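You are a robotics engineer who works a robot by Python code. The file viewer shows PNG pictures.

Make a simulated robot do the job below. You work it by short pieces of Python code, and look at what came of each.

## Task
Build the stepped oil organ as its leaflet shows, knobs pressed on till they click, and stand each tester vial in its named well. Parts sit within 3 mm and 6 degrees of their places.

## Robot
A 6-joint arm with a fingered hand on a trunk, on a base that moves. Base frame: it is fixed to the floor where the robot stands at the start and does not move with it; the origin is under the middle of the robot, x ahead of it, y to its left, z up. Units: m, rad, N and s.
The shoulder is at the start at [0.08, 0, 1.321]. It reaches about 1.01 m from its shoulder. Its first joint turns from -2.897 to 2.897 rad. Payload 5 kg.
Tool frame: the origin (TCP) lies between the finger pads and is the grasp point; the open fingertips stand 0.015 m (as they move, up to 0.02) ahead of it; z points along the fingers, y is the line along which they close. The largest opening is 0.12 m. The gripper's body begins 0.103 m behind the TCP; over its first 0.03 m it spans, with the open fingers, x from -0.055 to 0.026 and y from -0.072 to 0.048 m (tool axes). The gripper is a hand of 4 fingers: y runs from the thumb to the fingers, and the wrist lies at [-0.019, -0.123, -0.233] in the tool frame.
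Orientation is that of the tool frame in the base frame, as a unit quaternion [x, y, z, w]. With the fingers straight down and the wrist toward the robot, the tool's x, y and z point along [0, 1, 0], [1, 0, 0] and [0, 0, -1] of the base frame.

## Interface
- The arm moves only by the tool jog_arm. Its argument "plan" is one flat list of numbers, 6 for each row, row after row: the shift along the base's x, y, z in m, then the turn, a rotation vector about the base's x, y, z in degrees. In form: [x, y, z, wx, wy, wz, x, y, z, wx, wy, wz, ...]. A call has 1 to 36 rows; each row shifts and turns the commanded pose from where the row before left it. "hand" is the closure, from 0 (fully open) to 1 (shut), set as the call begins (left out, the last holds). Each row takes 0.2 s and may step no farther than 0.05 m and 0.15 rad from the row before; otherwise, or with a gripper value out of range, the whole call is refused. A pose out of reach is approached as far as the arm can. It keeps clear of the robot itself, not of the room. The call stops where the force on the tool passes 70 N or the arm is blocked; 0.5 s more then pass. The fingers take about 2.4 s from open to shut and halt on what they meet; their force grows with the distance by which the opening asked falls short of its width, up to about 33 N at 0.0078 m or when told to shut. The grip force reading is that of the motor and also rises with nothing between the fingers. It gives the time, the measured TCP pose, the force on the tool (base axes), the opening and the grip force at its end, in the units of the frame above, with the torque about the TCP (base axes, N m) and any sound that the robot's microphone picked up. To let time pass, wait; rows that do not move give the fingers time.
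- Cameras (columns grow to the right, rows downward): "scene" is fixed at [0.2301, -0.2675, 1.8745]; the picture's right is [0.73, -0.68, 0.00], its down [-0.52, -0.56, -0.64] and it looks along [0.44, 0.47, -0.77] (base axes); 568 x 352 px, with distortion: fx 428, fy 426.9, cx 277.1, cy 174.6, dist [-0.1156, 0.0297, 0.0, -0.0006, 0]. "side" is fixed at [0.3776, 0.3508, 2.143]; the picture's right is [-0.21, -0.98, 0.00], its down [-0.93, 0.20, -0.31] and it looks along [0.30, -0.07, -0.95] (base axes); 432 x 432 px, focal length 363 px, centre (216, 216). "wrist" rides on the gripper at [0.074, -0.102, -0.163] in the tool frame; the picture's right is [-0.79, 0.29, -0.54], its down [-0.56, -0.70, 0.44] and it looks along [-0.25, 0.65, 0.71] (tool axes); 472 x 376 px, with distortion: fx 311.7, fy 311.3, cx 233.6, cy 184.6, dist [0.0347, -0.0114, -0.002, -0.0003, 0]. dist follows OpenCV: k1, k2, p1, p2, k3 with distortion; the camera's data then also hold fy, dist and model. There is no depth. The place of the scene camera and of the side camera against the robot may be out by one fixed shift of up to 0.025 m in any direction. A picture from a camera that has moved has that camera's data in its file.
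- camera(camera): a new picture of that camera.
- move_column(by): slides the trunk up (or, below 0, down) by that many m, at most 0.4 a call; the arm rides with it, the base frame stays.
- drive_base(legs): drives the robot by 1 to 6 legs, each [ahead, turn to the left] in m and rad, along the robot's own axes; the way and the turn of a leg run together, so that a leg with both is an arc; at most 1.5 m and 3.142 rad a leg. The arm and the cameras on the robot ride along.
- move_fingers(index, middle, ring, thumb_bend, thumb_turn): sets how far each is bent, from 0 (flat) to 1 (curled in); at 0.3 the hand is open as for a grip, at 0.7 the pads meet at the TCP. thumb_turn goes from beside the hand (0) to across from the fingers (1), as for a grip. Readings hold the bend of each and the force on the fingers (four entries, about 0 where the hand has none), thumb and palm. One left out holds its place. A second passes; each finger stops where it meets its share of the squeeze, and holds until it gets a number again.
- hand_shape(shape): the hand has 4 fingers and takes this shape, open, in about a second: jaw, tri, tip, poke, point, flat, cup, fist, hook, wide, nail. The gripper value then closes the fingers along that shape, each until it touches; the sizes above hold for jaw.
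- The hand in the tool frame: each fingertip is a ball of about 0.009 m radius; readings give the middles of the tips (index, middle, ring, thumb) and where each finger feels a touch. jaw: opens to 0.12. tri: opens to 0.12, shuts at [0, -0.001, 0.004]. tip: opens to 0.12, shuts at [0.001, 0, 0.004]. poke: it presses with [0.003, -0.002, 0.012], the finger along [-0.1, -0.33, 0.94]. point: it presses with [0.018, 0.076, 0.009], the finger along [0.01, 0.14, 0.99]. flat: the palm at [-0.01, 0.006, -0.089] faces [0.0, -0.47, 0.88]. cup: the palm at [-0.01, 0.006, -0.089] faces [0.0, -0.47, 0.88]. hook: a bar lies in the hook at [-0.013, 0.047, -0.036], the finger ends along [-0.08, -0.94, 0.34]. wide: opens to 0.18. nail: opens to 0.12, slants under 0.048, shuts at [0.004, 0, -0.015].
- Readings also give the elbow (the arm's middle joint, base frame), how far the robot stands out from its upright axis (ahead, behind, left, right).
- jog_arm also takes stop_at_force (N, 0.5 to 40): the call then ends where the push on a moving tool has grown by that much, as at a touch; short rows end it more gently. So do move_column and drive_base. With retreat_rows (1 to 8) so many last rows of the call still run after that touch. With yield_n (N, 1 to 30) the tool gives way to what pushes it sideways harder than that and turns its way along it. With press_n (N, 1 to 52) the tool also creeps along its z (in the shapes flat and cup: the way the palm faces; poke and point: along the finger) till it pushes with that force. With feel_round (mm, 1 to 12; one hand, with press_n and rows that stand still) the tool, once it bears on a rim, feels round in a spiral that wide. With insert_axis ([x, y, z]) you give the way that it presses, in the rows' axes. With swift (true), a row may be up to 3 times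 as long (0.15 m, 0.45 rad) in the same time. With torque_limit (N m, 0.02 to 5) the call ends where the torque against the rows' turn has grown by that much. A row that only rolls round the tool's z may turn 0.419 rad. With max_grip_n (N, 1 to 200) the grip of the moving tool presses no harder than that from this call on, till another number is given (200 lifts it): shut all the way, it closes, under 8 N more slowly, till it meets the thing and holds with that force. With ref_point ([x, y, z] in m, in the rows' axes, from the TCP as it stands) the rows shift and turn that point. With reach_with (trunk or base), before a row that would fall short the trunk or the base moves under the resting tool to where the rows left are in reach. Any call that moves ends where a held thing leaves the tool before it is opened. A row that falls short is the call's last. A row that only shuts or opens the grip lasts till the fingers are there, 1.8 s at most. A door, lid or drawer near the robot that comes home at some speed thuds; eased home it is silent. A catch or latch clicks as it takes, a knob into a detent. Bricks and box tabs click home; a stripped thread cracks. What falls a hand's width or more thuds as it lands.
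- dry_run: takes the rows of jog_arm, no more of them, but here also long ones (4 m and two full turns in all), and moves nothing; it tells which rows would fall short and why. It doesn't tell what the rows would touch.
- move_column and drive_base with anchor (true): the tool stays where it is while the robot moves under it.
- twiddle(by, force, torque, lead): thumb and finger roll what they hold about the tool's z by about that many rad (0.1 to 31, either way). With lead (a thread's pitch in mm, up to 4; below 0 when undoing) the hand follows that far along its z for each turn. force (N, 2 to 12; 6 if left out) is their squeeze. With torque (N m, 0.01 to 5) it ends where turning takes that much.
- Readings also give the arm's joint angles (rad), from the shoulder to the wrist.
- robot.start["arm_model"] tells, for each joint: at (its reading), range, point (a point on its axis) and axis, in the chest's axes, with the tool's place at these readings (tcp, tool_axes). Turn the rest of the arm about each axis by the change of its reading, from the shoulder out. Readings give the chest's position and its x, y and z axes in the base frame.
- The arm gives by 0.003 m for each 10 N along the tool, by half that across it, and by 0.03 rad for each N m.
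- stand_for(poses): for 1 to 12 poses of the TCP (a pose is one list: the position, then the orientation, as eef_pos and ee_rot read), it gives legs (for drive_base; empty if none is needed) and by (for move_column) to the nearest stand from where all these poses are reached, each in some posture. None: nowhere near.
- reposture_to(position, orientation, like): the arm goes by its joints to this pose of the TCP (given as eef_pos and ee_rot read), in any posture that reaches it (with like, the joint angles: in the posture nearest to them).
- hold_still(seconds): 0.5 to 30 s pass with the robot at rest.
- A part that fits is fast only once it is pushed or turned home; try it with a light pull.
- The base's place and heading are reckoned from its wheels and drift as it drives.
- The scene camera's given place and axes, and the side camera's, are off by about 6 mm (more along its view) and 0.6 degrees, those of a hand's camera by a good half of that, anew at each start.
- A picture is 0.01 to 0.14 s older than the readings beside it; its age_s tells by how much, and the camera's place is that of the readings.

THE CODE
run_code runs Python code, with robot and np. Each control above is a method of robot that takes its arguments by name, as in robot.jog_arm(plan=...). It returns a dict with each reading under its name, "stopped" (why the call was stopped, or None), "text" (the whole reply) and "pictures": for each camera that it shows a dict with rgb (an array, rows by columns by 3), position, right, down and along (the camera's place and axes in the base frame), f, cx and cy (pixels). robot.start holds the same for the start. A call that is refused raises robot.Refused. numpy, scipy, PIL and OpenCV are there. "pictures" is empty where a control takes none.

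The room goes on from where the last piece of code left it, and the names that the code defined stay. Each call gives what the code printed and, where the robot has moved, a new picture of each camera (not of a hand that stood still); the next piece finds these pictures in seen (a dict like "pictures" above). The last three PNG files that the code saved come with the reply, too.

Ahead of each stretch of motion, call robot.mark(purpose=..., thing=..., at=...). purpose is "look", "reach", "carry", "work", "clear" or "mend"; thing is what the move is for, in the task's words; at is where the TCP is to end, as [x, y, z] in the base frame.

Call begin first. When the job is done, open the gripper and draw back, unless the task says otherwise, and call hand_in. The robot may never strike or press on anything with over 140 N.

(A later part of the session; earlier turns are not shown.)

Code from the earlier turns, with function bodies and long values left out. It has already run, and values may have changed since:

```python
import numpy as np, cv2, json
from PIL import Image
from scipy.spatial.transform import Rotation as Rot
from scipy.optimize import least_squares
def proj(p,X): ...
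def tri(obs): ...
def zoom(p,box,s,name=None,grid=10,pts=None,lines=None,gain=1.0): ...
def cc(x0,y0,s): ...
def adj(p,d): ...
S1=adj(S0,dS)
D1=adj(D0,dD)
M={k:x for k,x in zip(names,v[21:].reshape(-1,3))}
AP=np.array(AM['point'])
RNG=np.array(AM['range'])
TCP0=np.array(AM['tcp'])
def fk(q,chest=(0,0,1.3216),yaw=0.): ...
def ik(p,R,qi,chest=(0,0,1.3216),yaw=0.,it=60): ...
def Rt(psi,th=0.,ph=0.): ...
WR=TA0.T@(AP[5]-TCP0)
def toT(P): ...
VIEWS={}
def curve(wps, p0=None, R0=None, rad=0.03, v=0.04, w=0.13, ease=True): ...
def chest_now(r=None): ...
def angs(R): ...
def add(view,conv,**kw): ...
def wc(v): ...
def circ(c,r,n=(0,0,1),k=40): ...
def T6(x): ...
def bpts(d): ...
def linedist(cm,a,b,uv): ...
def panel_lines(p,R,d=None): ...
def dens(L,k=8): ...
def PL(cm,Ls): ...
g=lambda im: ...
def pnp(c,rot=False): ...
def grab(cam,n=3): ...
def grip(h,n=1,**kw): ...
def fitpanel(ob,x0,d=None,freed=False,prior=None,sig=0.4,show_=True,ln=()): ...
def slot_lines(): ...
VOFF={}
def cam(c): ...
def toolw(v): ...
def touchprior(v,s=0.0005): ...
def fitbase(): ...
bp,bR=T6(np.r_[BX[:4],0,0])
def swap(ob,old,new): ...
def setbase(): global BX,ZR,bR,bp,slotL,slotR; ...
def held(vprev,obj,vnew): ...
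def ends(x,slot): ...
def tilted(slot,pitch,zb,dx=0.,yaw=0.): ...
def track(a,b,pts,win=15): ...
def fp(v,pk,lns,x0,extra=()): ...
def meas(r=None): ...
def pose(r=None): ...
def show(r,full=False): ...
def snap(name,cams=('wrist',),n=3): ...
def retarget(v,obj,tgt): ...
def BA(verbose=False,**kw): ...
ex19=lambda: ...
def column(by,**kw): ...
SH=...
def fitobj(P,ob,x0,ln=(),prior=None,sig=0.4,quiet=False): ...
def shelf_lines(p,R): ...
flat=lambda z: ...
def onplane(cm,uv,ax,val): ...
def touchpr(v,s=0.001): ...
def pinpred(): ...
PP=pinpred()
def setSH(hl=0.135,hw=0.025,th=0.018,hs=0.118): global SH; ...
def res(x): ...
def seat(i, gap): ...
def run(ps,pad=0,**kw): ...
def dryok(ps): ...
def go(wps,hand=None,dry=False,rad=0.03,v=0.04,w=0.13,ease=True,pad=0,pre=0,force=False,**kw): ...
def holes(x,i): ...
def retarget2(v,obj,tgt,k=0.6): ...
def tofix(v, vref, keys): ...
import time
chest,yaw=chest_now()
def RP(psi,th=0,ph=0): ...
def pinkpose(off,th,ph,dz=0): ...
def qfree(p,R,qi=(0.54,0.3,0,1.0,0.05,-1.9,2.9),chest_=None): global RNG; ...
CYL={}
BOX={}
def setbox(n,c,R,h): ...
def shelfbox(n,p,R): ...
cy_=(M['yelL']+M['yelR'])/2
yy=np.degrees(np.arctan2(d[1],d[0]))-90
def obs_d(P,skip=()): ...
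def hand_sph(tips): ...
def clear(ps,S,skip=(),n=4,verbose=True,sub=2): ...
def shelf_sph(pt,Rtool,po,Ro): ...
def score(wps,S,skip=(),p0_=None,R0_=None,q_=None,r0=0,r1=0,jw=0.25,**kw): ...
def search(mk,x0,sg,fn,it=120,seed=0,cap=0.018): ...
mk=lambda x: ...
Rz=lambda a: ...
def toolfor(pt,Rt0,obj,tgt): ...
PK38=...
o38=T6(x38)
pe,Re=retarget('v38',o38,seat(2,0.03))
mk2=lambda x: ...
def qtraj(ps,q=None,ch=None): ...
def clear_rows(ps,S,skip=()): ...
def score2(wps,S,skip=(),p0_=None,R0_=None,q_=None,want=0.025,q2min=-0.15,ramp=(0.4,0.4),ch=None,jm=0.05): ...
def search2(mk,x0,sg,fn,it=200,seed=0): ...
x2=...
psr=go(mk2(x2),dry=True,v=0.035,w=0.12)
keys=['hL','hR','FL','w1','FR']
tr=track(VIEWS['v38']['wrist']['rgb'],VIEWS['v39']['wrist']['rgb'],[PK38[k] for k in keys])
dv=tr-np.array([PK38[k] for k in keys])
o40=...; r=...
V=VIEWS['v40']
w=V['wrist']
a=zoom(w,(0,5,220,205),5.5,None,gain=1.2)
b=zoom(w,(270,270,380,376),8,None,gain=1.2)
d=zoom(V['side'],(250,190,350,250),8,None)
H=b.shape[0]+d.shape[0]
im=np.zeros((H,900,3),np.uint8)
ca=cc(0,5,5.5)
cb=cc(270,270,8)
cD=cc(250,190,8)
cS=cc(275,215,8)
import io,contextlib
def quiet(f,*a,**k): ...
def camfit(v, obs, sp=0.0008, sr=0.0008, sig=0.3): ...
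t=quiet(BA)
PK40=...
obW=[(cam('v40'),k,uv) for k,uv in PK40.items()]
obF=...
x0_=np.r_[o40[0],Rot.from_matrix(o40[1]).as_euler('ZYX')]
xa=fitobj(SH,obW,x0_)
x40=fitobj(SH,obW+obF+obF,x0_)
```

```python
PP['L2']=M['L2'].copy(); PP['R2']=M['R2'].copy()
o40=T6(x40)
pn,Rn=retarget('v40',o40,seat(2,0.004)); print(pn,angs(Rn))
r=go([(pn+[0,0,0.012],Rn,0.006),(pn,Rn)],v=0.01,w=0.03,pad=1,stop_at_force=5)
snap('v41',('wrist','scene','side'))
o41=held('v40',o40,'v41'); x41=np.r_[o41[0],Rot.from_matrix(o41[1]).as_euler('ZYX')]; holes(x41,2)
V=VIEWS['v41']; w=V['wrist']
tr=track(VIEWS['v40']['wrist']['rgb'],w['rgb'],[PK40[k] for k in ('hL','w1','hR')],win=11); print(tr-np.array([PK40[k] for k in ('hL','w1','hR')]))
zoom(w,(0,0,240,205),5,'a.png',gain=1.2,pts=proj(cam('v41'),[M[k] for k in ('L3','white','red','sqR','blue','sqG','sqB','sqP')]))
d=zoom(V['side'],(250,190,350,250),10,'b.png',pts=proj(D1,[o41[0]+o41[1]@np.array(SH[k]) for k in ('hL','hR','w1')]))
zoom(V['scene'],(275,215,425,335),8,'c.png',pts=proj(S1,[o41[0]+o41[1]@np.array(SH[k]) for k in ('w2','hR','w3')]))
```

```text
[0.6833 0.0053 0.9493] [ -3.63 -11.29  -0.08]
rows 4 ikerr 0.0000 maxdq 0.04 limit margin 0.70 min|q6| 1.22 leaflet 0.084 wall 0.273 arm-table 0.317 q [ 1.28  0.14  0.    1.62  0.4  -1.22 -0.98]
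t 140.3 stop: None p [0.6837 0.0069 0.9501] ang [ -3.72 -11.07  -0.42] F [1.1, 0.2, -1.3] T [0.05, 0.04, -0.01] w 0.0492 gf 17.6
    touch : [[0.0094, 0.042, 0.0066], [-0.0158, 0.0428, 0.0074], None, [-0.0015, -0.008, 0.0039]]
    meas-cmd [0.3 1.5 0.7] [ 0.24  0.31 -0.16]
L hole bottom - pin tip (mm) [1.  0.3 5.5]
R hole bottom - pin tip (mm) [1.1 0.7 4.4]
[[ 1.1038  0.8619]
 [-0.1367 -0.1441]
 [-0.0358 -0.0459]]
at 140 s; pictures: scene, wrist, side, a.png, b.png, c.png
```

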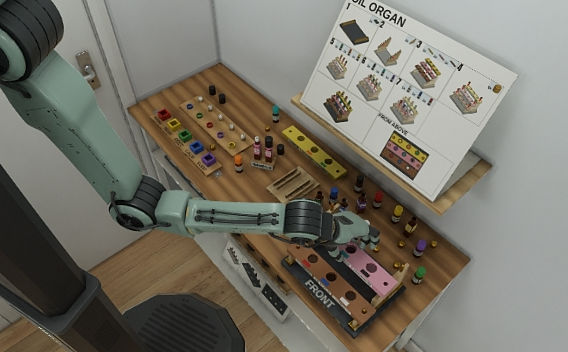

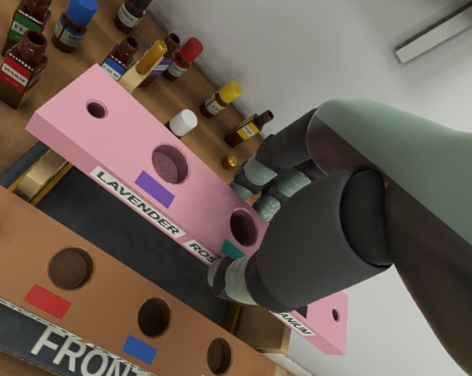

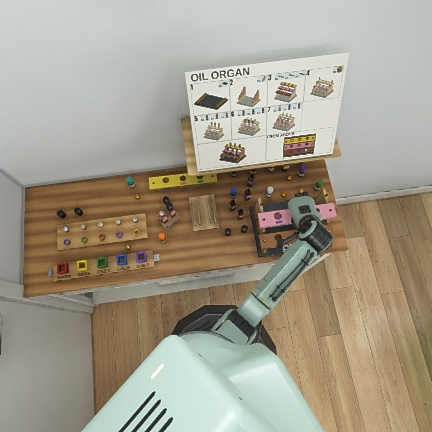

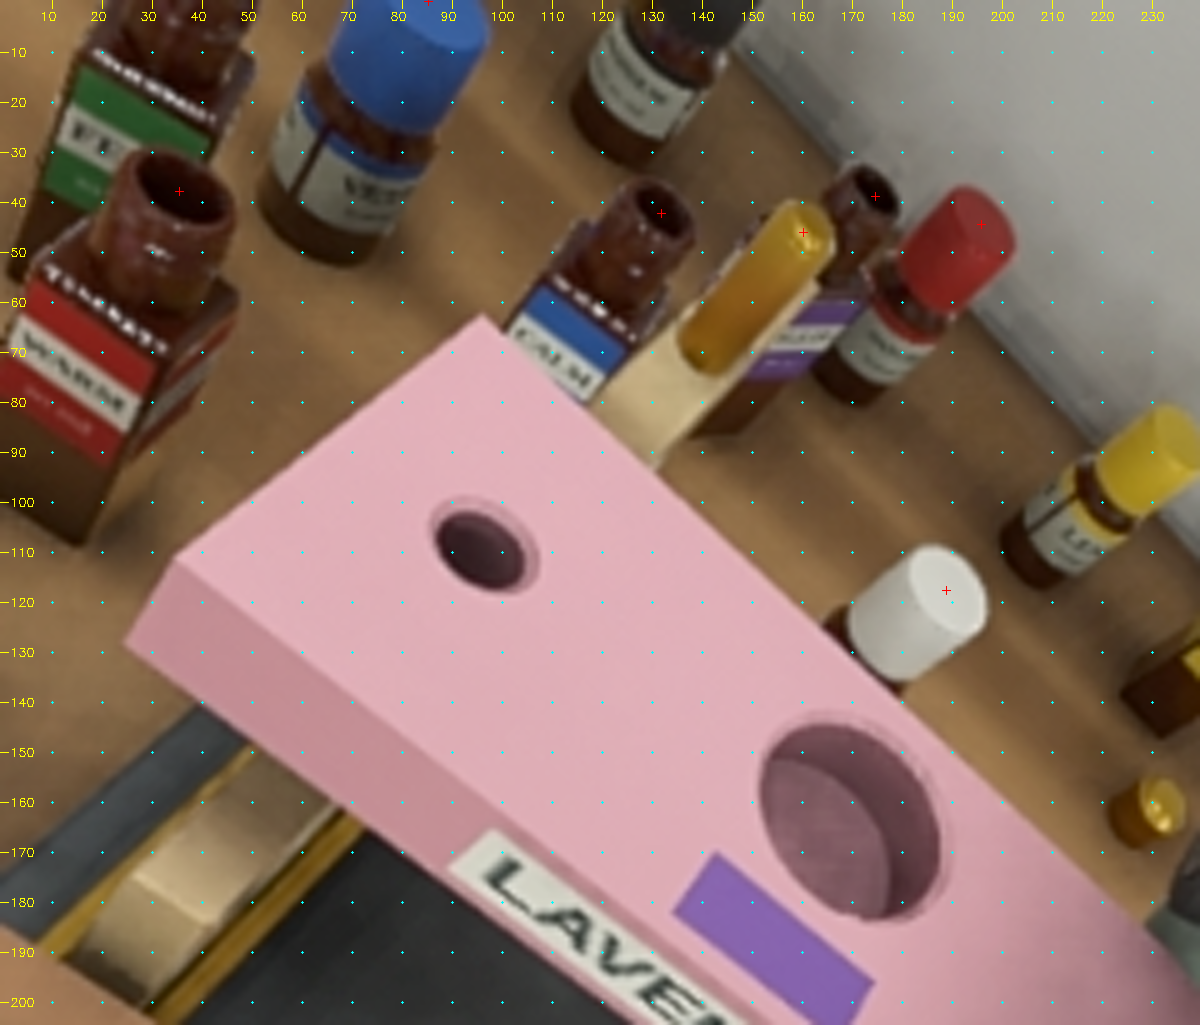

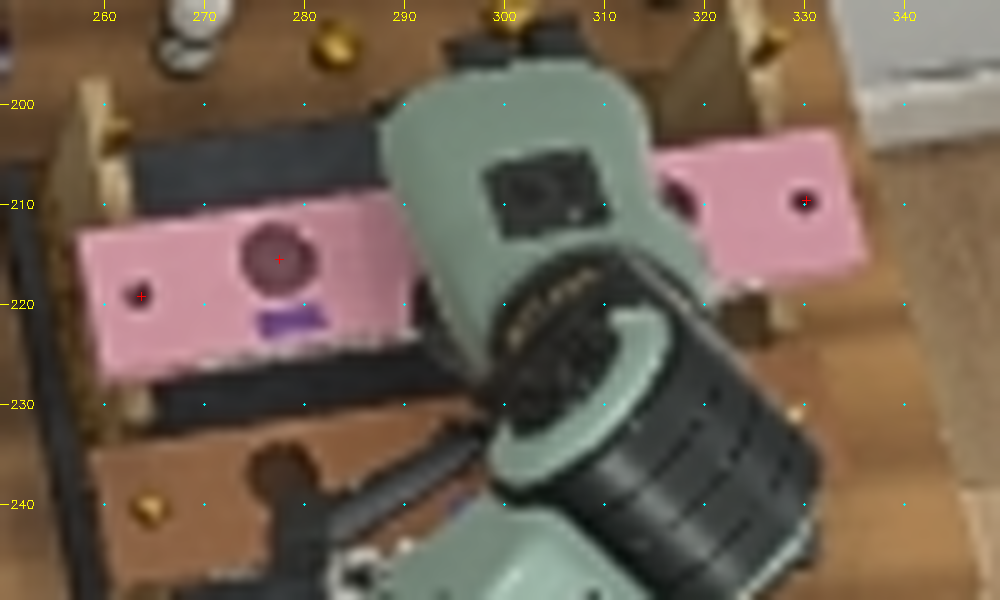

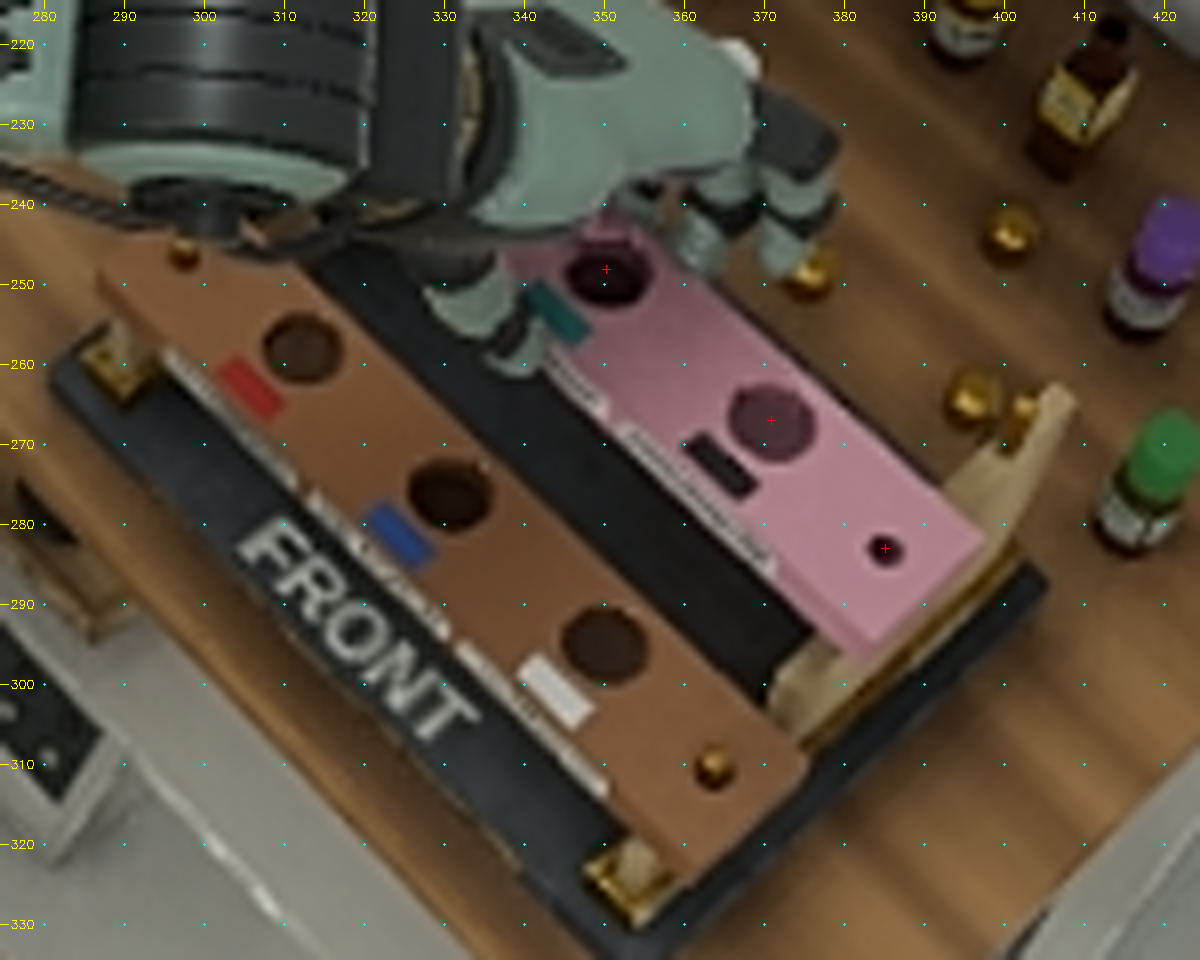

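```python
ca=cc(0,0,5)
camfit('v41',[('L3',ca(806,227)),('white',ca(948,590)),('red',ca(980,221)),('sqB',ca(661,212)),('sqP',ca(877,191)),('sqR',ca(182,187))])
o41=held('v40',o40,'v41'); x41=np.r_[o41[0],Rot.from_matrix(o41[1]).as_euler('ZYX')]; holes(x41,2)
e=np.mean([o41[0]+o41[1]@(np.array(SH['h'+s])+[0,0,-0.017])-M[s+'2'] for s in 'LR'],0); print(e)
p,R=pose(); p1=p-[e[0],e[1],0.001]
ps=[(p1,R),(p1+[0,0,-0.002],R)]+[(p1+[0,0,-0.002-0.004*i],R) for i in range(1,9)]
r=run(ps,stop_at_force=5); print(r['finger forces'])
snap('v42',('wrist','scene','side'))
zoom(VIEWS['v42']['wrist'],(0,0,472,376),2.5,'c.png',grid=0)
```

```text
v41 off [ 0.1  0.2  0.1 -0.  -0.3 -0.2] res [-0.1  0.1 -0.1 -0.6  0.5  0.1  0.4 -0.4 -0.2  0.5 -0.2  0.1]
L hole bottom - pin tip (mm) [0.7 0.2 5. ]
R hole bottom - pin tip (mm) [0.8 0.6 3.9]
[0.0008 0.0004 0.0045]
t 143.2 stop: stopped in row 10: the force on the tool changed by as much as was asked; the commanded pose now lies on the row's line, as far along as the tool got p [0.6829 0.0066 0.9187] ang [ -3.76 -10.98  -0.27] F [0.1, 0.0, -0.1] T [-0.02, -0.05, -0.03] w 0.0491 gf 17.5
    touch : [[0.0104, 0.0422, 0.0067], [-0.0146, 0.0429, 0.0073], None, [-0.0018, -0.0078, 0.004]]
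    meas-cmd [0. 0. 0.] [0. 0. 0.]
[9.8, 8.0, 0.0, 0.0, 17.3, 0.1]
at 143 s; pictures: scene, wrist, side, c.png
```

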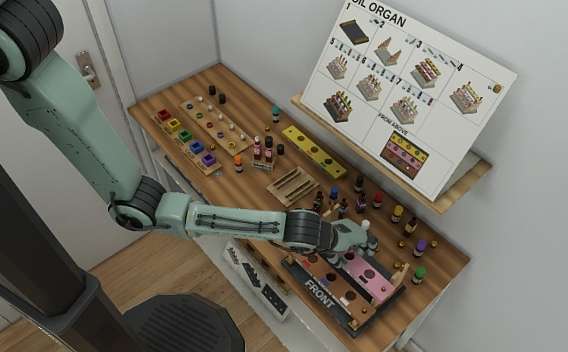

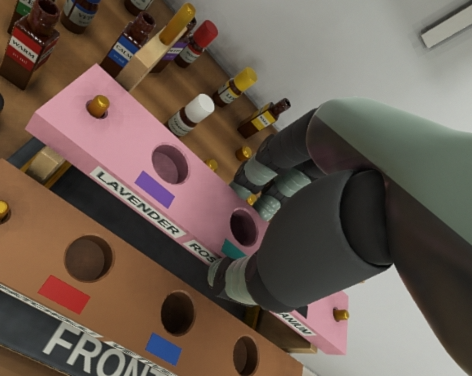

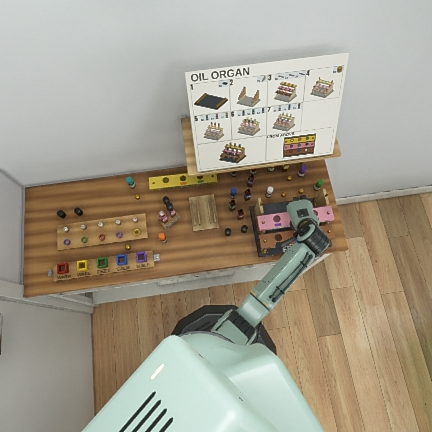

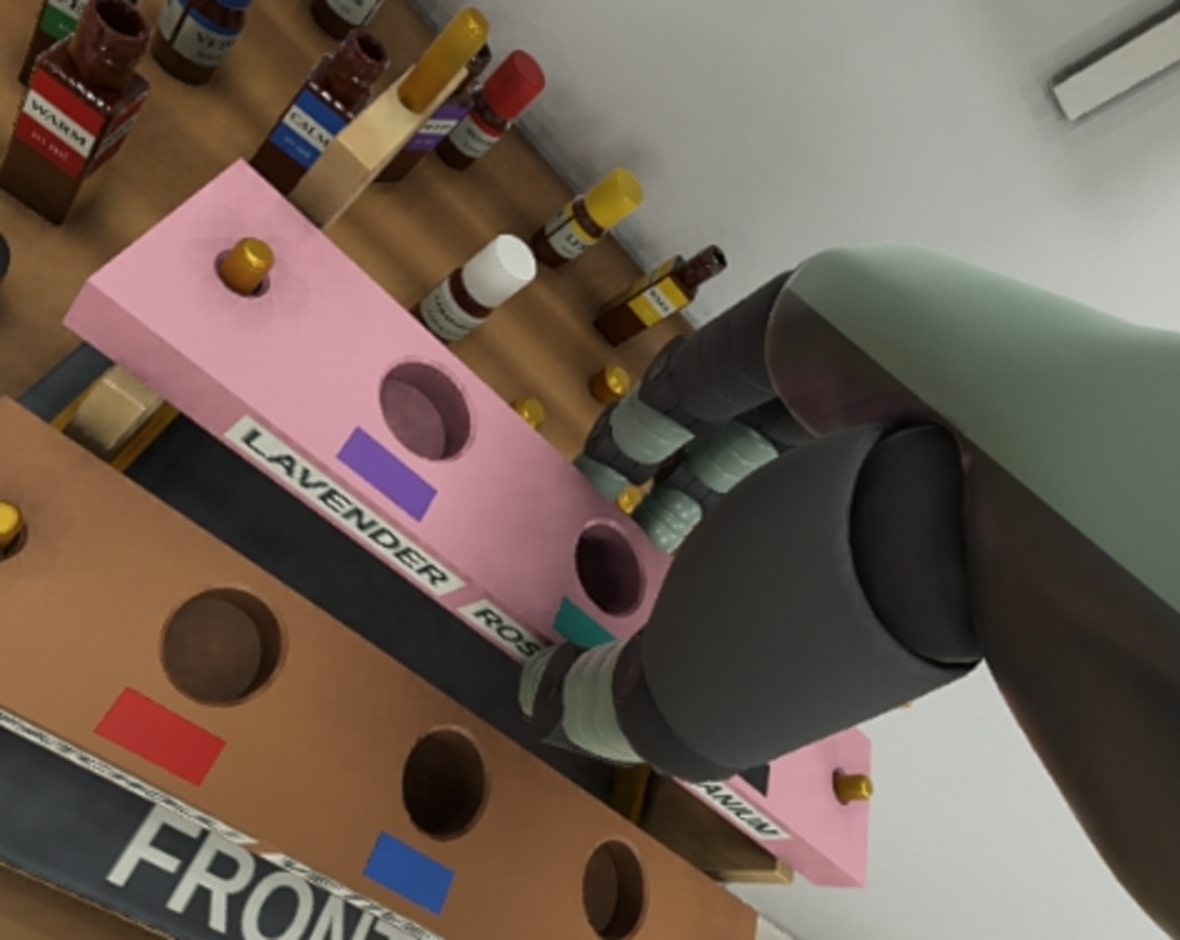

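```python
shelfbox('pink',*seat(2,-0.0275))
print(np.round(AP,3).tolist(), TCP0)
def feas(p,R,h,q2min=-0.22):
    ch=np.r_[chest[:2],h]; s_=ch+Rot.from_rotvec([0,0,yaw]).apply([0.08,0,0])
    w=np.array(p)+R@WR-s_; az=np.arctan2(w[1],w[0])-yaw; psi=np.radians(angs(R)[0])
    q,e=ik(np.array(p),R,[-az,0.4,0,1.2,0.,-1.3,-(psi-az-yaw)],ch,yaw,it=40)
    mar=np.minimum(q-RNG[:,0],RNG[:,1]-q)[[0,1,3,4,5,6]].min()
    return (e<3e-4 and mar>0.04 and q[1]>q2min and abs(q[5])>0.3 and q[3]>0.2),q
T={}
for k in ('k1','k2','k3','k4','k5','k6'): T[k]=[np.r_[M[k][:2],z] for z in (0.816,0.86)]
for k in PP: T[k]=[PP[k]+[0,0,z] for z in (0.005,0.045)]
hs=(1.30,1.35,1.40,1.45,1.50,1.55)
t0=time.time()
for k,Ps in T.items():
    print(k)
    for th in (0,15,30):
        o=[]
        for h in hs:
            ok=[psi for psi in (-135,-120,-105,-90,-75,-60,-45,-30,-15,0) if all(feas(p,Rt(psi,th),h)[0] for p in Ps)]
            o.append('%4d..%4d'%(ok[0],ok[-1]) if ok else '     -    ')
        print('  th',th,' | '.join(o))
print(time.time()-t0)
```

```text
[[0.08, 0.0, 0.105], [0.08, 0.0, 0.0], [0.157, -0.044, -0.084], [0.359, -0.161, -0.252], [0.438, -0.207, -0.182], [0.546, -0.269, 0.013], [0.588, -0.27, -0.043]] [ 0.6693 -0.2501 -0.2202]
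k1
  th 0 -135..   0 | -135..   0 | -120..   0 | -105..   0 |  -90..   0 |  -75.. -30
  th 15 -135..   0 | -135..   0 | -135..   0 | -135.. -15 | -120.. -30 |  -90.. -45
  th 30 -135..   0 | -135.. -15 | -135.. -15 | -135.. -30 | -135.. -45 | -105.. -60
k2
  th 0 -105..   0 | -105..   0 |  -90..   0 |  -75.. -15 |      -     |      -    
  th 15 -135..   0 | -120.. -15 | -120.. -30 | -105.. -45 |      -     |      -    
  th 30 -135.. -30 | -135.. -30 | -135.. -45 | -120.. -60 |  -90.. -90 |      -    
k3
  th 0 -135..   0 | -120..   0 | -105..   0 |  -90.. -15 |  -75.. -30 |      -    
  th 15 -135..   0 | -135.. -15 | -135.. -15 | -120.. -30 | -105.. -45 |      -    
  th 30 -135.. -15 | -135.. -30 | -135.. -30 | -135.. -45 | -120.. -60 |      -    
k4
  th 0  -45.. -45 |      -     |      -     |      -     |      -     |      -    
  th 15  -90.. -45 |      -     |      -     |      -     |      -     |      -    
  th 30 -120.. -60 | -105.. -75 |      -     |      -     |      -     |      -    
k5
  th 0  -75..   0 |  -90..   0 |  -75..   0 |  -60..   0 |  -45..   0 |  -30..   0
  th 15  -90..   0 | -105..   0 |  -90..   0 |  -90..   0 |  -75..   0 |  -45..   0
  th 30 -105..   0 | -105..   0 | -105..   0 |  -90..   0 |  -75..   0 |  -60..   0
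k6
  th 0  -30..   0 |  -45..   0 |  -60..   0 |  -75..   0 |  -90..   0 |  -90..   0
  th 15  -45..   0 |  -60..   0 |  -75..   0 |  -90..   0 | -120..   0 | -105..   0
  th 30  -75..   0 |  -75..   0 |  -90..   0 | -105..   0 | -105..   0 |  -90..   0
L1
  th 0  -60.. -15 |  -75..   0 |  -90..   0 | -105..   0 | -120..   0 | -135..   0
  th 15  -90.. -30 | -105.. -15 | -120..   0 | -120..   0 | -135..   0 | -135..   0
  th 30 -120.. -30 | -120.. -15 | -135..   0 | -135..   0 | -135..   0 | -135..   0
L2
  th 0      -     |  -75..   0 |  -90..   0 | -105..   0 | -105..   0 | -120..   0
  th 15  -75.. -30 |  -90.. -15 | -105..   0 | -120..   0 | -135..   0 | -135..   0
  th 30 -105.. -30 | -120.. -15 | -135..   0 | -135..   0 | -135..   0 | -135..   0
L3
  th 0      -     |  -60..   0 |  -75..   0 |  -90..   0 | -105..   0 | -120..   0
  th 15      -     |  -90..   0 | -105..   0 | -120..   0 | -120..   0 | -135..   0
  th 30 -105.. -15 | -120..   0 | -120..   0 | -135..   0 | -135..   0 | -135..   0
R1
  th 0 -120..   0 | -120..   0 | -135..   0 | -135..   0 | -135..   0 | -135..   0
  th 15 -135..   0 | -135..   0 | -135..   0 | -135..   0 | -135..   0 | -135.. -15
  th 30 -135..   0 | -135..   0 | -135..   0 | -135.. -15 | -135.. -30 | -135.. -30
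R2
  th 0 -105..   0 | -120..   0 | -135..   0 | -135..   0 | -135..   0 | -135..   0
  th 15 -135..   0 | -135..   0 | -135..   0 | -135..   0 | -135..   0 | -135.. -15
  th 30 -135..   0 | -135..   0 | -135..   0 | -135.. -15 | -135.. -30 | -135.. -30
R3
  th 0 -105..   0 | -120..   0 | -135..   0 | -135..   0 | -135..   0 | -135..   0
  th 15 -120..   0 | -135..   0 | -135..   0 | -135..   0 | -135..   0 | -135.. -15
  th 30 -135..   0 | -135..   0 | -135.. -15 | -135.. -15 | -135.. -30 | -135.. -30
26.518640995025635
at 143 s; pictures: none, as the robot has not moved
```

```python
H=1.35
ch135=np.r_[chest[:2],H]
for k in ('white','green','purple','blue','orange','teal','red','yellow','black'):
    print(k,[ (th,[psi for psi in (-135,-120,-105,-90,-75,-60,-45,-30,-15,0) if all(feas(np.r_[M[k][:2],z],Rt(psi,th),H)[0] for z in (0.858,0.90))]) for th in (30,)])
p0,R0=pose()
P1=p0+[0,0,0.06]; R1=Rt(-4,-8,0)
tips_w=[[0.007,0.058,0.005],[-0.0135,0.058,0.005],[-0.036,0.058,0.001],[-0.001,-0.0235,0.004]]
HW=hand_sph(tips_w)
Ry=Rt(yy,0,1.5); R_=Rt(yy); pgy=cy_-R_[:,1]*0.0215+R_[:,0]*0.003; pgy[2]=0.8165
print(pgy,yy,toT(cy_)); clear([(pgy,Ry)]*2,HW)
ok,q1=feas(P1,R1,H); print(ok,q1)
ppy=pgy+[-0.003,0,0.026]; Rpy=Rt(yy,0,6)
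mk3=lambda x:[(x[0:3],Rt(*x[3:6]),0.08),(x[6:9],Rt(*x[9:12]),0.05),(ppy,Rpy)]
x3=search2(mk3,[0.72,0.16,1.01,-10,-5,0,0.87,0.35,0.89,-5,-3,12],[.012,.015,.008,4,2,3]*2,lambda w:score2(w,HW,(),P1,R1,q1,want=0.025,ch=ch135),it=200)
ps=curve(mk3(x3),P1,R1); print(np.round(clear_rows(ps,HW)*1000)); clear(ps,HW,n=6); print(np.round(qtraj(ps,q1,ch135)[0].T,2))
```

```text
white [(30, [-135, -120, -105, -90, -75, -60, -45, -30, -15, 0])]
green [(30, [-135, -120, -105, -90, -75, -60, -45])]
purple [(30, [-135, -120, -105, -90, -75, -60, -45])]
blue [(30, [-135, -120, -105, -90, -75, -60, -45, -30, -15, 0])]
orange [(30, [-90, -75, -60, -15, 0])]
teal [(30, [-105, -90, -75, -60, -45, -30, -15, 0])]
red [(30, [-135, -120, -105, -90, -75, -60, -45, -30, -15, 0])]
yellow [(30, [-135, -120, -105, -90, -75, -60, -45, -30, -15])]
black [(30, [-135, -120, -105, -90, -75, -60, -45, -30, -15, 0])]
[0.951  0.374  0.8165] -4.577928390225551 [0.9523 0.418  0.8168]
  clear mm (thing,row,sphere): [(0.5, 'wall', np.float64(0.0), 4), (0.9, 'table', np.float64(0.0), 21), (1.5, 'yelsh', np.float64(1.0), 14), (7.5, 'rack', np.float64(0.0), 23)]
True [ 1.2921  0.3834  0.      2.0186  0.4269 -1.8458 -0.703 ]
[0.72, 0.093, 0.998, -6.646, 0.967, 12.613, 0.891, 0.352, 0.906, -5.886, 4.577, 15.198] (np.float64(11.374496049313512), np.float64(0.01), np.float64(0.568))
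[50. 53. 36. 28. 27. 33. 26. 26. 32. 41. 46. 39. 26. 12.  7.]
  clear mm (thing,row,sphere): [(7.0, 'wall', np.float64(14.0), 4), (7.8, 'leaflet', np.float64(14.0), 30), (15.6, 'rack', np.float64(13.0), 21), (17.4, 'yelsh', np.float64(14.0), 0), (25.1, 'table', np.float64(14.0), 21), (27.4, 'sideL3', np.float64(4.0), 21)]
[[ 1.29  1.27  1.24  1.17  1.09  1.    0.9   0.81  0.71  0.62  0.54  0.47  0.42  0.4   0.39]
 [ 0.37  0.33  0.28  0.23  0.19  0.16  0.13  0.12  0.11  0.12  0.13  0.17  0.23  0.29  0.32]
 [ 0.    0.    0.    0.    0.    0.    0.    0.    0.    0.    0.    0.    0.    0.    0.  ]
 [ 2.04  2.09  2.15  2.19  2.2   2.2   2.18  2.16  2.12  2.08  2.02  1.93  1.8   1.68  1.62]
 [ 0.45  0.5   0.55  0.54  0.5   0.44  0.38  0.32  0.25  0.19  0.13  0.08  0.03 -0.   -0.02]
 [-1.83 -1.81 -1.75 -1.69 -1.63 -1.56 -1.5  -1.44 -1.37 -1.31 -1.25 -1.22 -1.2  -1.19 -1.19]
 [-0.67 -0.6  -0.51 -0.45 -0.4  -0.35 -0.3  -0.24 -0.18 -0.11 -0.05 -0.    0.02  0.02  0.02]]
at 143 s; pictures: none, as the robot has not moved
```

```python
V=VIEWS['v42']
def boxlines(n):
    c,R,h=BOX[n]; P=lambda a,b,z:c+R@(h*np.array([a,b,z]))
    return [[P(-1,-1,z),P(-1,1,z),P(1,1,z),P(1,-1,z),P(-1,-1,z)] for z in (-1,1)]
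def cyllines(n):
    x,y,r,z0,z1=CYL[n]; return [circ(np.array([x,y,z]),r,k=20) for z in (z0,z1)]
Ls=boxlines('rack')+boxlines('yelsh')+sum([cyllines(n) for n in ('sample','cap5','cap4','k5','k6','orange','teal')],[])
zoom(V['scene'],(215,95,355,225),8,'a.png',lines=PL(S1,Ls),gain=1.2)
zoom(V['side'],(115,165,245,255),9,'b.png',lines=PL(D1,Ls),gain=1.2)
zoom(V['scene'],(215,95,355,225),8,'c.png',gain=1.2)
```

```text
at 143 s; pictures: a.png, b.png, c.png
```

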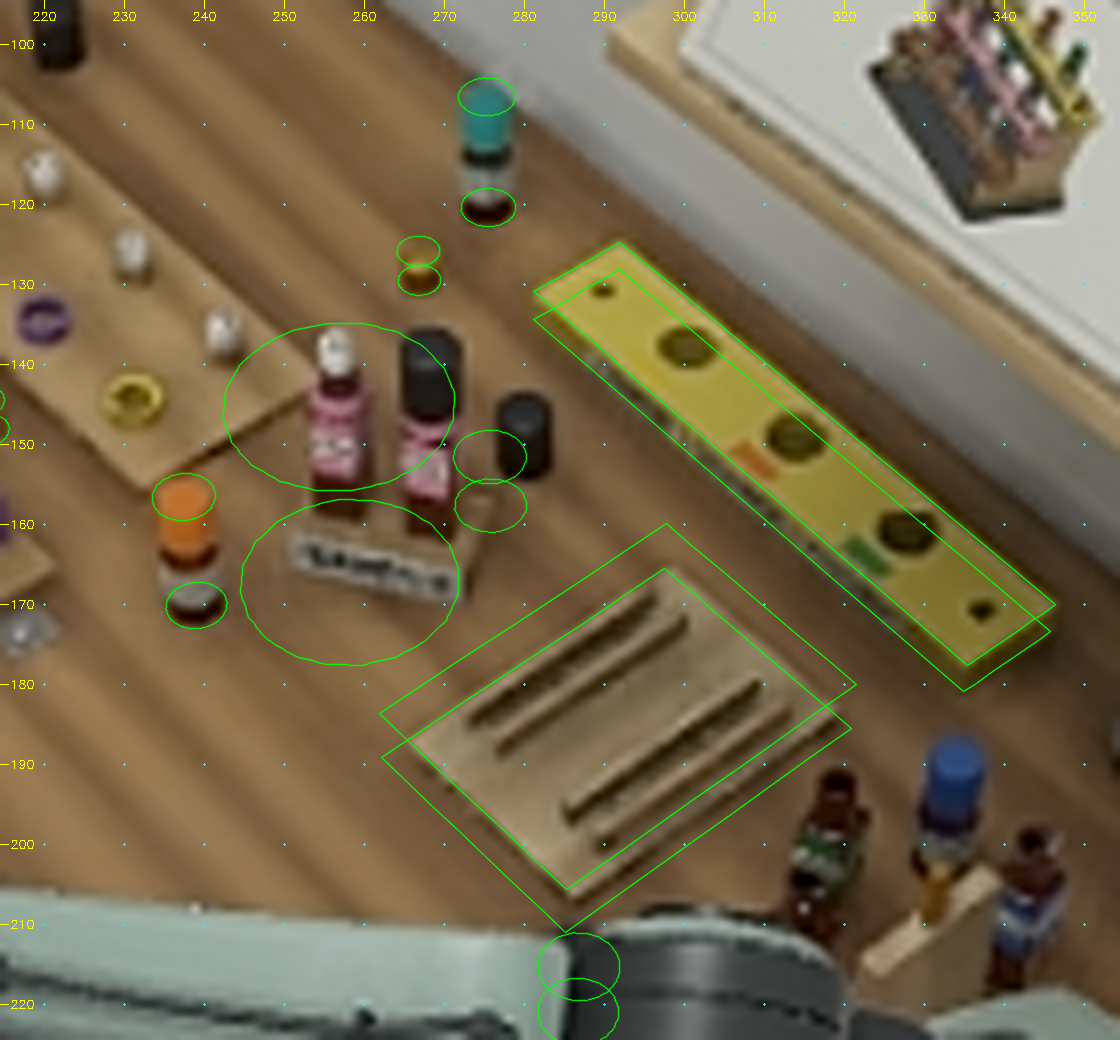

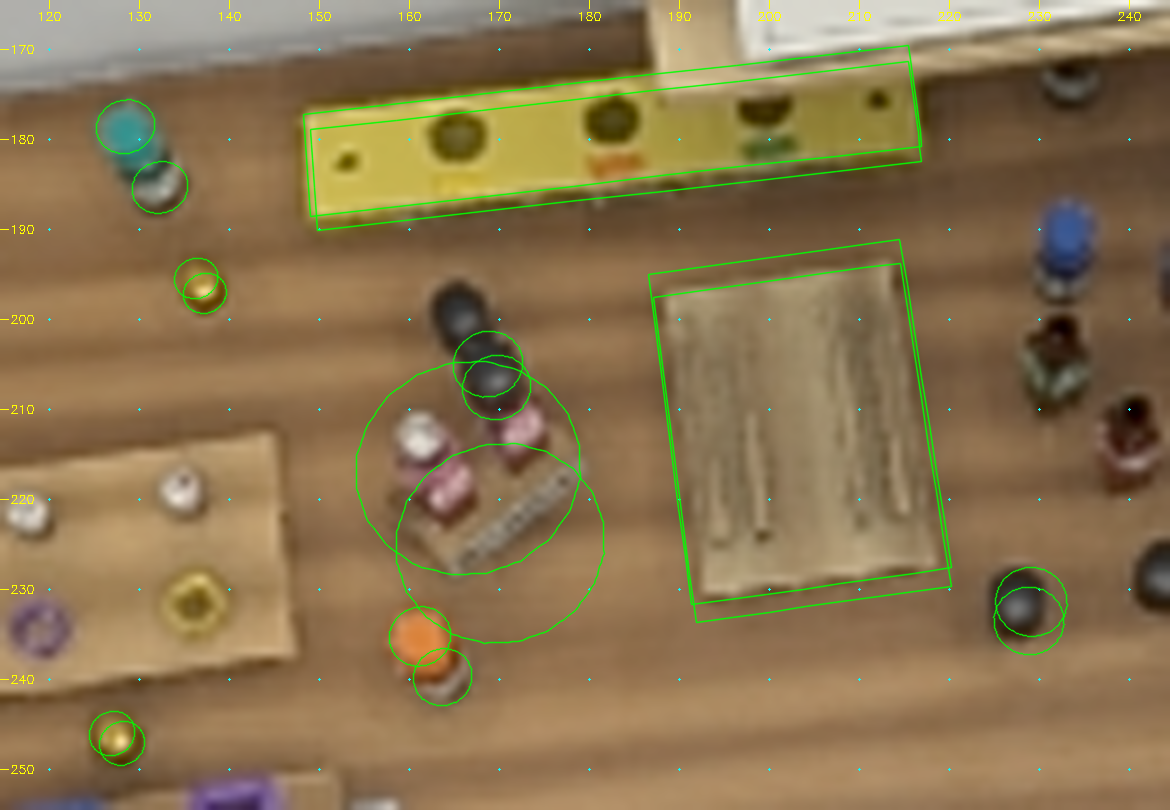

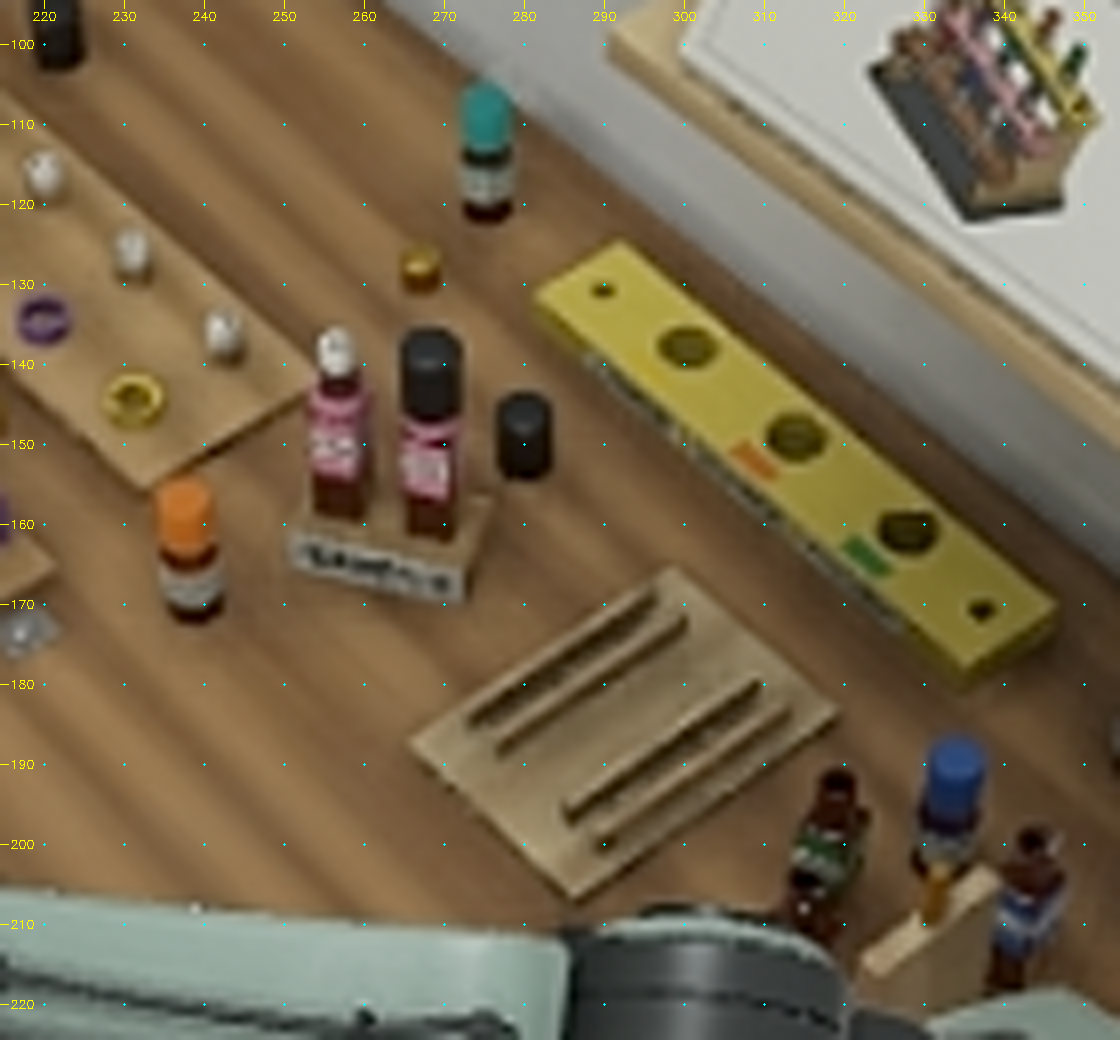

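```python
for n,s,d in [('sw',(256.3,137.5),(161,212.7)),('sb',(268.3,138.3),(169,204)),('cap5',(280,146),(165.3,199)),('st1',(251,161.5),(165,227.5)),('st2',(272.7,166),(179,216)),('rk1',(298.7,165.5),(188,197.3)),('rk2',(319.3,183),(214.7,193.7)),('rk3',(286.3,206.7),(219,227.3)),('rk4',(265.5,187),(192.5,230.5)),('tray',(256,141.5),(145,212.5)),('tray2',(232,155),(147.3,237.3))]:
    X,e=tri([(S1,np.array(s)),(D1,np.array(d))]); print(n,X,e); M[n]=X
CYL.pop('sample'); CYL['sw']=[M['sw'][0],M['sw'][1],0.019,0.8,M['sw'][2]+0.003]; CYL['sb']=[M['sb'][0],M['sb'][1],0.019,0.8,M['sb'][2]+0.003]; CYL['cap5'][:2]=M['cap5'][:2]
u=M['st2']-M['st1']; u[2]=0; Ls_=np.linalg.norm(u); u/=Ls_; nrm=np.array([-u[1],u[0],0])
c_=(M['st1']+M['st2'])/2+nrm*0.02; c_[2]=0.811; setbox('stand',c_,np.c_[u,nrm,[0,0,1]],[Ls_/2+0.002,0.022,0.011]); print(c_,nrm)
c_=np.mean([M['rk%d'%i] for i in (1,2,3,4)],0); print(c_)
setbox('rack',[c_[0],c_[1],0.804],bR,[0.071,0.052,0.004]); setbox('rails',[c_[0],c_[1],0.812],bR,[0.056,0.042,0.012])
Ry=Rt(yy,-4,1.5); Rpy=Rt(yy,-5,8); ppy=pgy+[-0.004,0,0.027]
x3=search2(mk3,[0.72,0.12,1.005,-6,-5,5,0.89,0.35,0.905,-5,-5,14],[.012,.015,.008,2,1,2]*2,lambda w:score2(w,HW,(),P1,R1,q1,want=0.028,ch=ch135),it=150)
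ps=curve(mk3(x3),P1,R1); print(np.round(clear_rows(ps,HW)*1000)); clear(ps,HW,n=6); clear([(ppy,Rpy),(pgy,Ry)],HW,n=6)
oyel=(cy_+[0,0,0.0005],Rz(yy))
HY=np.r_[hand_sph([[0.007,0.052,0.005],[-0.0135,0.052,0.005],[-0.036,0.058,0.001],[-0.001,-0.0095,0.004]]),shelf_sph(pgy,Ry,*oyel)]
pey,Rey=toolfor(pgy,Ry,oyel,seat(3,0.03)); _,qy=feas(pgy,Ry,H)
mk4=lambda x:[(pgy+[x[12],0,x[13]],Rt(yy,-4,x[14]),0.02),(x[0:3],Rt(yy,x[4],x[5]),0.06),(x[6:9],Rt(yy,x[10],x[11]),0.08),(pey,Rey)]
x4=search2(mk4,[0.88,0.36,0.94,0,-4,18,0.74,0.27,1.015,0,-4,6,-0.008,0.025,8],[.012,.015,.008,0,1,2]*2+[0.002,0.002,1],lambda w:score2(w,HY,('yelsh',),pgy,Ry,qy,want=0.028,ch=ch135),it=250)
ps4=curve(mk4(x4),pgy,Ry); print(np.round(clear_rows(ps4,HY,('yelsh',))*1000)); clear(ps4[2:],HY,('yelsh',),n=6); print(np.round(qtraj(ps4,qy,ch135)[0].T,2))
```

```text
sw [0.8131 0.4663 0.9175] [array([ 0.1, -0. ]), array([-0. ,  0.1])]
sb [0.8357 0.4332 0.9236] [array([ 0.6, -0.3]), array([-0.1,  0.6])]
cap5 [0.8975 0.4489 0.8295] [array([-0.1,  0.1]), array([ 0. , -0.1])]
st1 [0.7862 0.4689 0.823 ] [array([-0.1,  0.1]), array([ 0. , -0.1])]
st2 [0.8238 0.4086 0.8195] [array([-0.6,  0.3]), array([ 0.1, -0.6])]
rk1 [0.8977 0.3615 0.8025] [array([-0.2,  0.1]), array([ 0. , -0.2])]
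rk2 [0.8838 0.2567 0.8187] [array([ 0.1, -0.1]), array([-0. ,  0.1])]
rk3 [0.749  0.2675 0.8114] [array([-0.1,  0.1]), array([ 0. , -0.1])]
rk4 [0.7582 0.3693 0.8059] [array([-0.,  0.]), array([ 0., -0.])]
tray [0.8674 0.5367 0.807 ] [array([-0.2,  0.1]), array([ 0. , -0.2])]
tray2 [0.7651 0.5416 0.8128] [array([-0.2,  0.1]), array([ 0. , -0.2])]
[0.822  0.4493 0.811 ] [0.8493 0.5279 0.    ]
[0.8222 0.3138 0.8096]
[0.701, 0.13, 1.01, -5.235, -4.723, 14.235, 0.895, 0.309, 0.889, -5.319, -2.651, 13.217] (np.float64(11.081381459085375), np.float64(0.01), np.float64(0.554))
[52. 57. 34. 29. 31. 37. 35. 29. 35. 46. 45. 38. 27. 17. 10.]
  clear mm (thing,row,sphere): [(9.6, 'wall', np.float64(14.0), 4), (19.4, 'yelsh', np.float64(14.0), 0), (20.3, 'leaflet', np.float64(13.0), 30), (25.4, 'table', np.float64(14.0), 21), (27.2, 'rails', np.float64(12.0), 21), (28.1, 'pinL3', np.float64(2.5), 0)]
  clear mm (thing,row,sphere): [(0.4, 'wall', np.float64(1.0), 4), (1.0, 'table', np.float64(1.0), 21), (1.6, 'yelsh', np.float64(1.0), 7), (17.7, 'leaflet', np.float64(0.5), 30), (20.2, 'rack', np.float64(1.0), 22), (28.8, 'sb', np.float64(0.0), 26)]
[0.897, 0.315, 0.924, 0.0, 0.669, 21.876, 0.731, 0.319, 1.009, 0.0, 5.546, 24.222, -0.009, 0.032, 10.813] (np.float64(23.60624003354955), np.float64(9.35), np.float64(0.713))
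[ 5. 14. 30. 28. 30. 19. 20. 34. 42. 41. 25. 24. 29. 32. 34. 34. 31. 28. 27.]
  clear mm (thing,row,sphere): [(19.1, 'sb', np.float64(3.0), 44), (19.6, 'leaflet', np.float64(4.0), 27), (21.1, 'pinL3', np.float64(8.5), 46), (25.3, 'blue', np.float64(1.5), 32), (29.6, 'black', np.float64(0.5), 46), (30.7, 'pinR3', np.float64(15.0), 46)]
[[ 0.36  0.36  0.4   0.47  0.53  0.57  0.6   0.64  0.7   0.78  0.87  0.96  1.03  1.09  1.14  1.18  1.21  1.23  1.24]
 [ 0.33  0.28  0.21  0.16  0.11  0.06  0.   -0.05 -0.08 -0.08 -0.04  0.04  0.12  0.2   0.28  0.36  0.44  0.49  0.52]
 [ 0.    0.    0.    0.    0.    0.    0.    0.    0.    0.    0.    0.    0.    0.    0.    0.    0.    0.    0.  ]
 [ 1.56  1.66  1.79  1.9   2.01  2.12  2.24  2.36  2.44  2.49  2.49  2.45  2.38  2.31  2.22  2.12  2.01  1.93  1.89]
 [-0.1  -0.09 -0.04  0.04  0.11  0.16  0.2   0.24  0.29  0.36  0.42  0.47  0.51  0.52  0.52  0.52  0.5   0.48  0.47]
 [-1.18 -1.14 -1.11 -1.11 -1.12 -1.16 -1.22 -1.27 -1.34 -1.42 -1.52 -1.61 -1.69 -1.75 -1.79 -1.83 -1.85 -1.86 -1.86]
 [ 0.03  0.03 -0.01 -0.06 -0.1  -0.12 -0.13 -0.13 -0.15 -0.19 -0.23 -0.28 -0.33 -0.38 -0.43 -0.49 -0.55 -0.6  -0.62]]
at 143 s; pictures: none, as the robot has not moved
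```

```python
robot.mark(purpose='clear',thing='pink shelf',at=[float(v) for v in P1])
r=show(robot.move_fingers(index=0.375,middle=0.375,ring=0.375,thumb_bend=0.62)); print(r['bend'],r['fingertips'],r['finger forces'])
assert max(r['finger forces'])<1.5
r=go([(p0+[0,0,0.025],R0,0.015),(P1,R1)],v=0.025)
robot.mark(purpose='reach',thing='yellow shelf',at=[float(v) for v in pgy])
r=column(H-chest_now()[0][2],anchor=True)
print(r['joint angles'],r['fingertips'],r['bend'])
HW=hand_sph(r['fingertips'])
ps=go(mk3(x3),dry=True,v=0.035); print(np.round(clear_rows(ps,HW)*1000))
snap('v43',('wrist','scene','side'))
```

```text
t 144.4 stop: None p [0.683  0.0066 0.9185] ang [ -3.74 -10.97  -0.37] F [0.4, -0.1, 0.1] T [-0.01, -0.01, 0.0] w 0.0657 gf 0.0
    mean force : [-0.17, -0.01, 0.01]
[0.37, 0.37, 0.37, 0.47, 1.0] [[0.0086, 0.0576, 0.005], [-0.0142, 0.0578, 0.0046], [-0.0361, 0.0588, 0.0002], [0.0005, -0.0229, 0.0043]] [0.0, 0.1, 0.0, 0.2, 0.1, 0.1]
rows 4 ikerr 0.0000 maxdq 0.07 limit margin 0.68 min|q6| 1.17 leaflet 0.080 wall 0.273 arm-table 0.304 q [ 1.29  0.17  0.    1.67  0.42 -1.33 -0.93]
t 145.6 stop: None p [0.6821 0.0057 0.9788] ang [-3.73 -8.04 -0.4 ] F [0.3, -0.2, -0.1] T [0.05, 0.0, 0.02] w 0.0656 gf 0.0
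    meas-cmd [-0.8 -0.9  0.1] [-0.01  0.4   0.22]
t 149.0 stop: None p [0.6825 0.0054 0.9792] ang [-3.71 -8.08 -0.4 ] F [0.1, -0.5, -0.3] T [0.02, 0.0, -0.01] w 0.0656 gf 0.1
    meas-cmd [-0.5 -1.3  0.5] [0.2308, 0.3687, 1.3523]
[1.292, 0.382, 0.0, 2.016, 0.424, -1.847, -0.71] [[0.0086, 0.0576, 0.005], [-0.0138, 0.0585, 0.005], [-0.0361, 0.0588, 0.0002], [0.0002, -0.0219, 0.0034]] [0.37, 0.37, 0.37, 0.47, 1.0]
rows 17 ikerr 0.0000 maxdq 0.09 limit margin 0.17 min|q6| 1.15 leaflet 0.020 wall 0.040 arm-table 0.123 q [ 0.35  0.3   0.    1.64 -0.12 -1.15  0.03]
dry ok True
[52. 56. 38. 28. 31. 34. 42. 34. 29. 33. 45. 49. 43. 35. 25. 16. 10.]
at 149 s; pictures: scene, wrist, side
```

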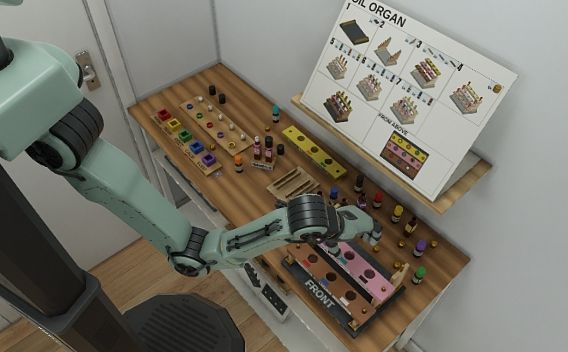

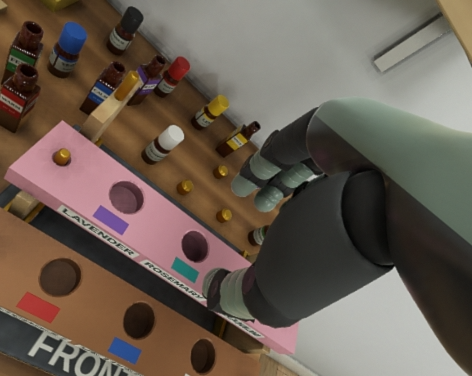

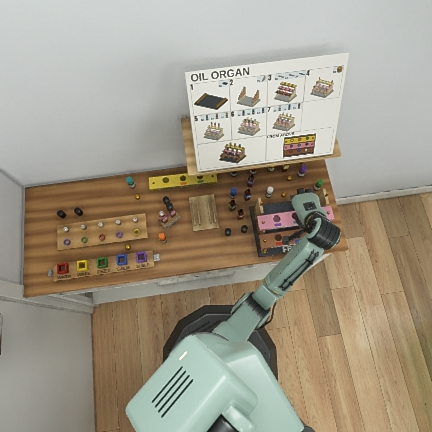

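```python
def arm_sph(q,ch=None):
    c_,y_=chest_now(); _,_,pts,_=fk(q,c_ if ch is None else ch,y_)
    S=[np.r_[pts[3],0.075],np.r_[pts[4],0.06]]+[np.r_[pts[4]*(1-t)+pts[5]*t,0.052] for t in (0.25,0.5,0.75)]+[np.r_[(pts[3]+pts[4])/2,0.065]]
    return np.array(S)
def arm_clear(Q,ch=None):
    S=np.concatenate([arm_sph(q,ch) for q in Q]); o=[]
    for k,d in obs_d(S[:,:3]).items():
        d=d-S[:,3]; o.append((round(float(d.min())*1000),k,int(d.argmin()//6),int(d.argmin()%6)))
    o.sort(); return o[:3]
print(arm_clear(qtraj(ps)[0]))
chest,yaw=chest_now(); ch135=chest; H=chest[2]
r=go(mk3(x3),v=0.035,pad=1)
snap('v44',('wrist','scene','side'))
zoom(VIEWS['v44']['wrist'],(0,0,472,376),2.5,'c.png',grid=0,lines=PL(cam('v44'),shelf_lines(*oyel)))
zoom(VIEWS['v43']['wrist'],(130,110,280,250),8,'a.png',gain=1.3)
```

```text
[(74, 'leaflet', 16, 4), (90, 'sb', 16, 4), (95, 'sw', 16, 4)]
rows 17 ikerr 0.0000 maxdq 0.09 limit margin 0.17 min|q6| 1.15 leaflet 0.020 wall 0.040 arm-table 0.123 q [ 0.35  0.3   0.    1.64 -0.12 -1.15  0.03]
t 152.8 stop: None p [0.9475 0.3741 0.8422] ang [-4.64 -5.39  7.83] F [-0.3, 0.0, -0.2] T [-0.02, -0.01, 0.03] w 0.0656 gf 0.1
    meas-cmd [ 0.5  0.1 -1.3] [-0.38  0.2  -0.08]
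at 153 s; pictures: scene, wrist, side, c.png, a.png
```

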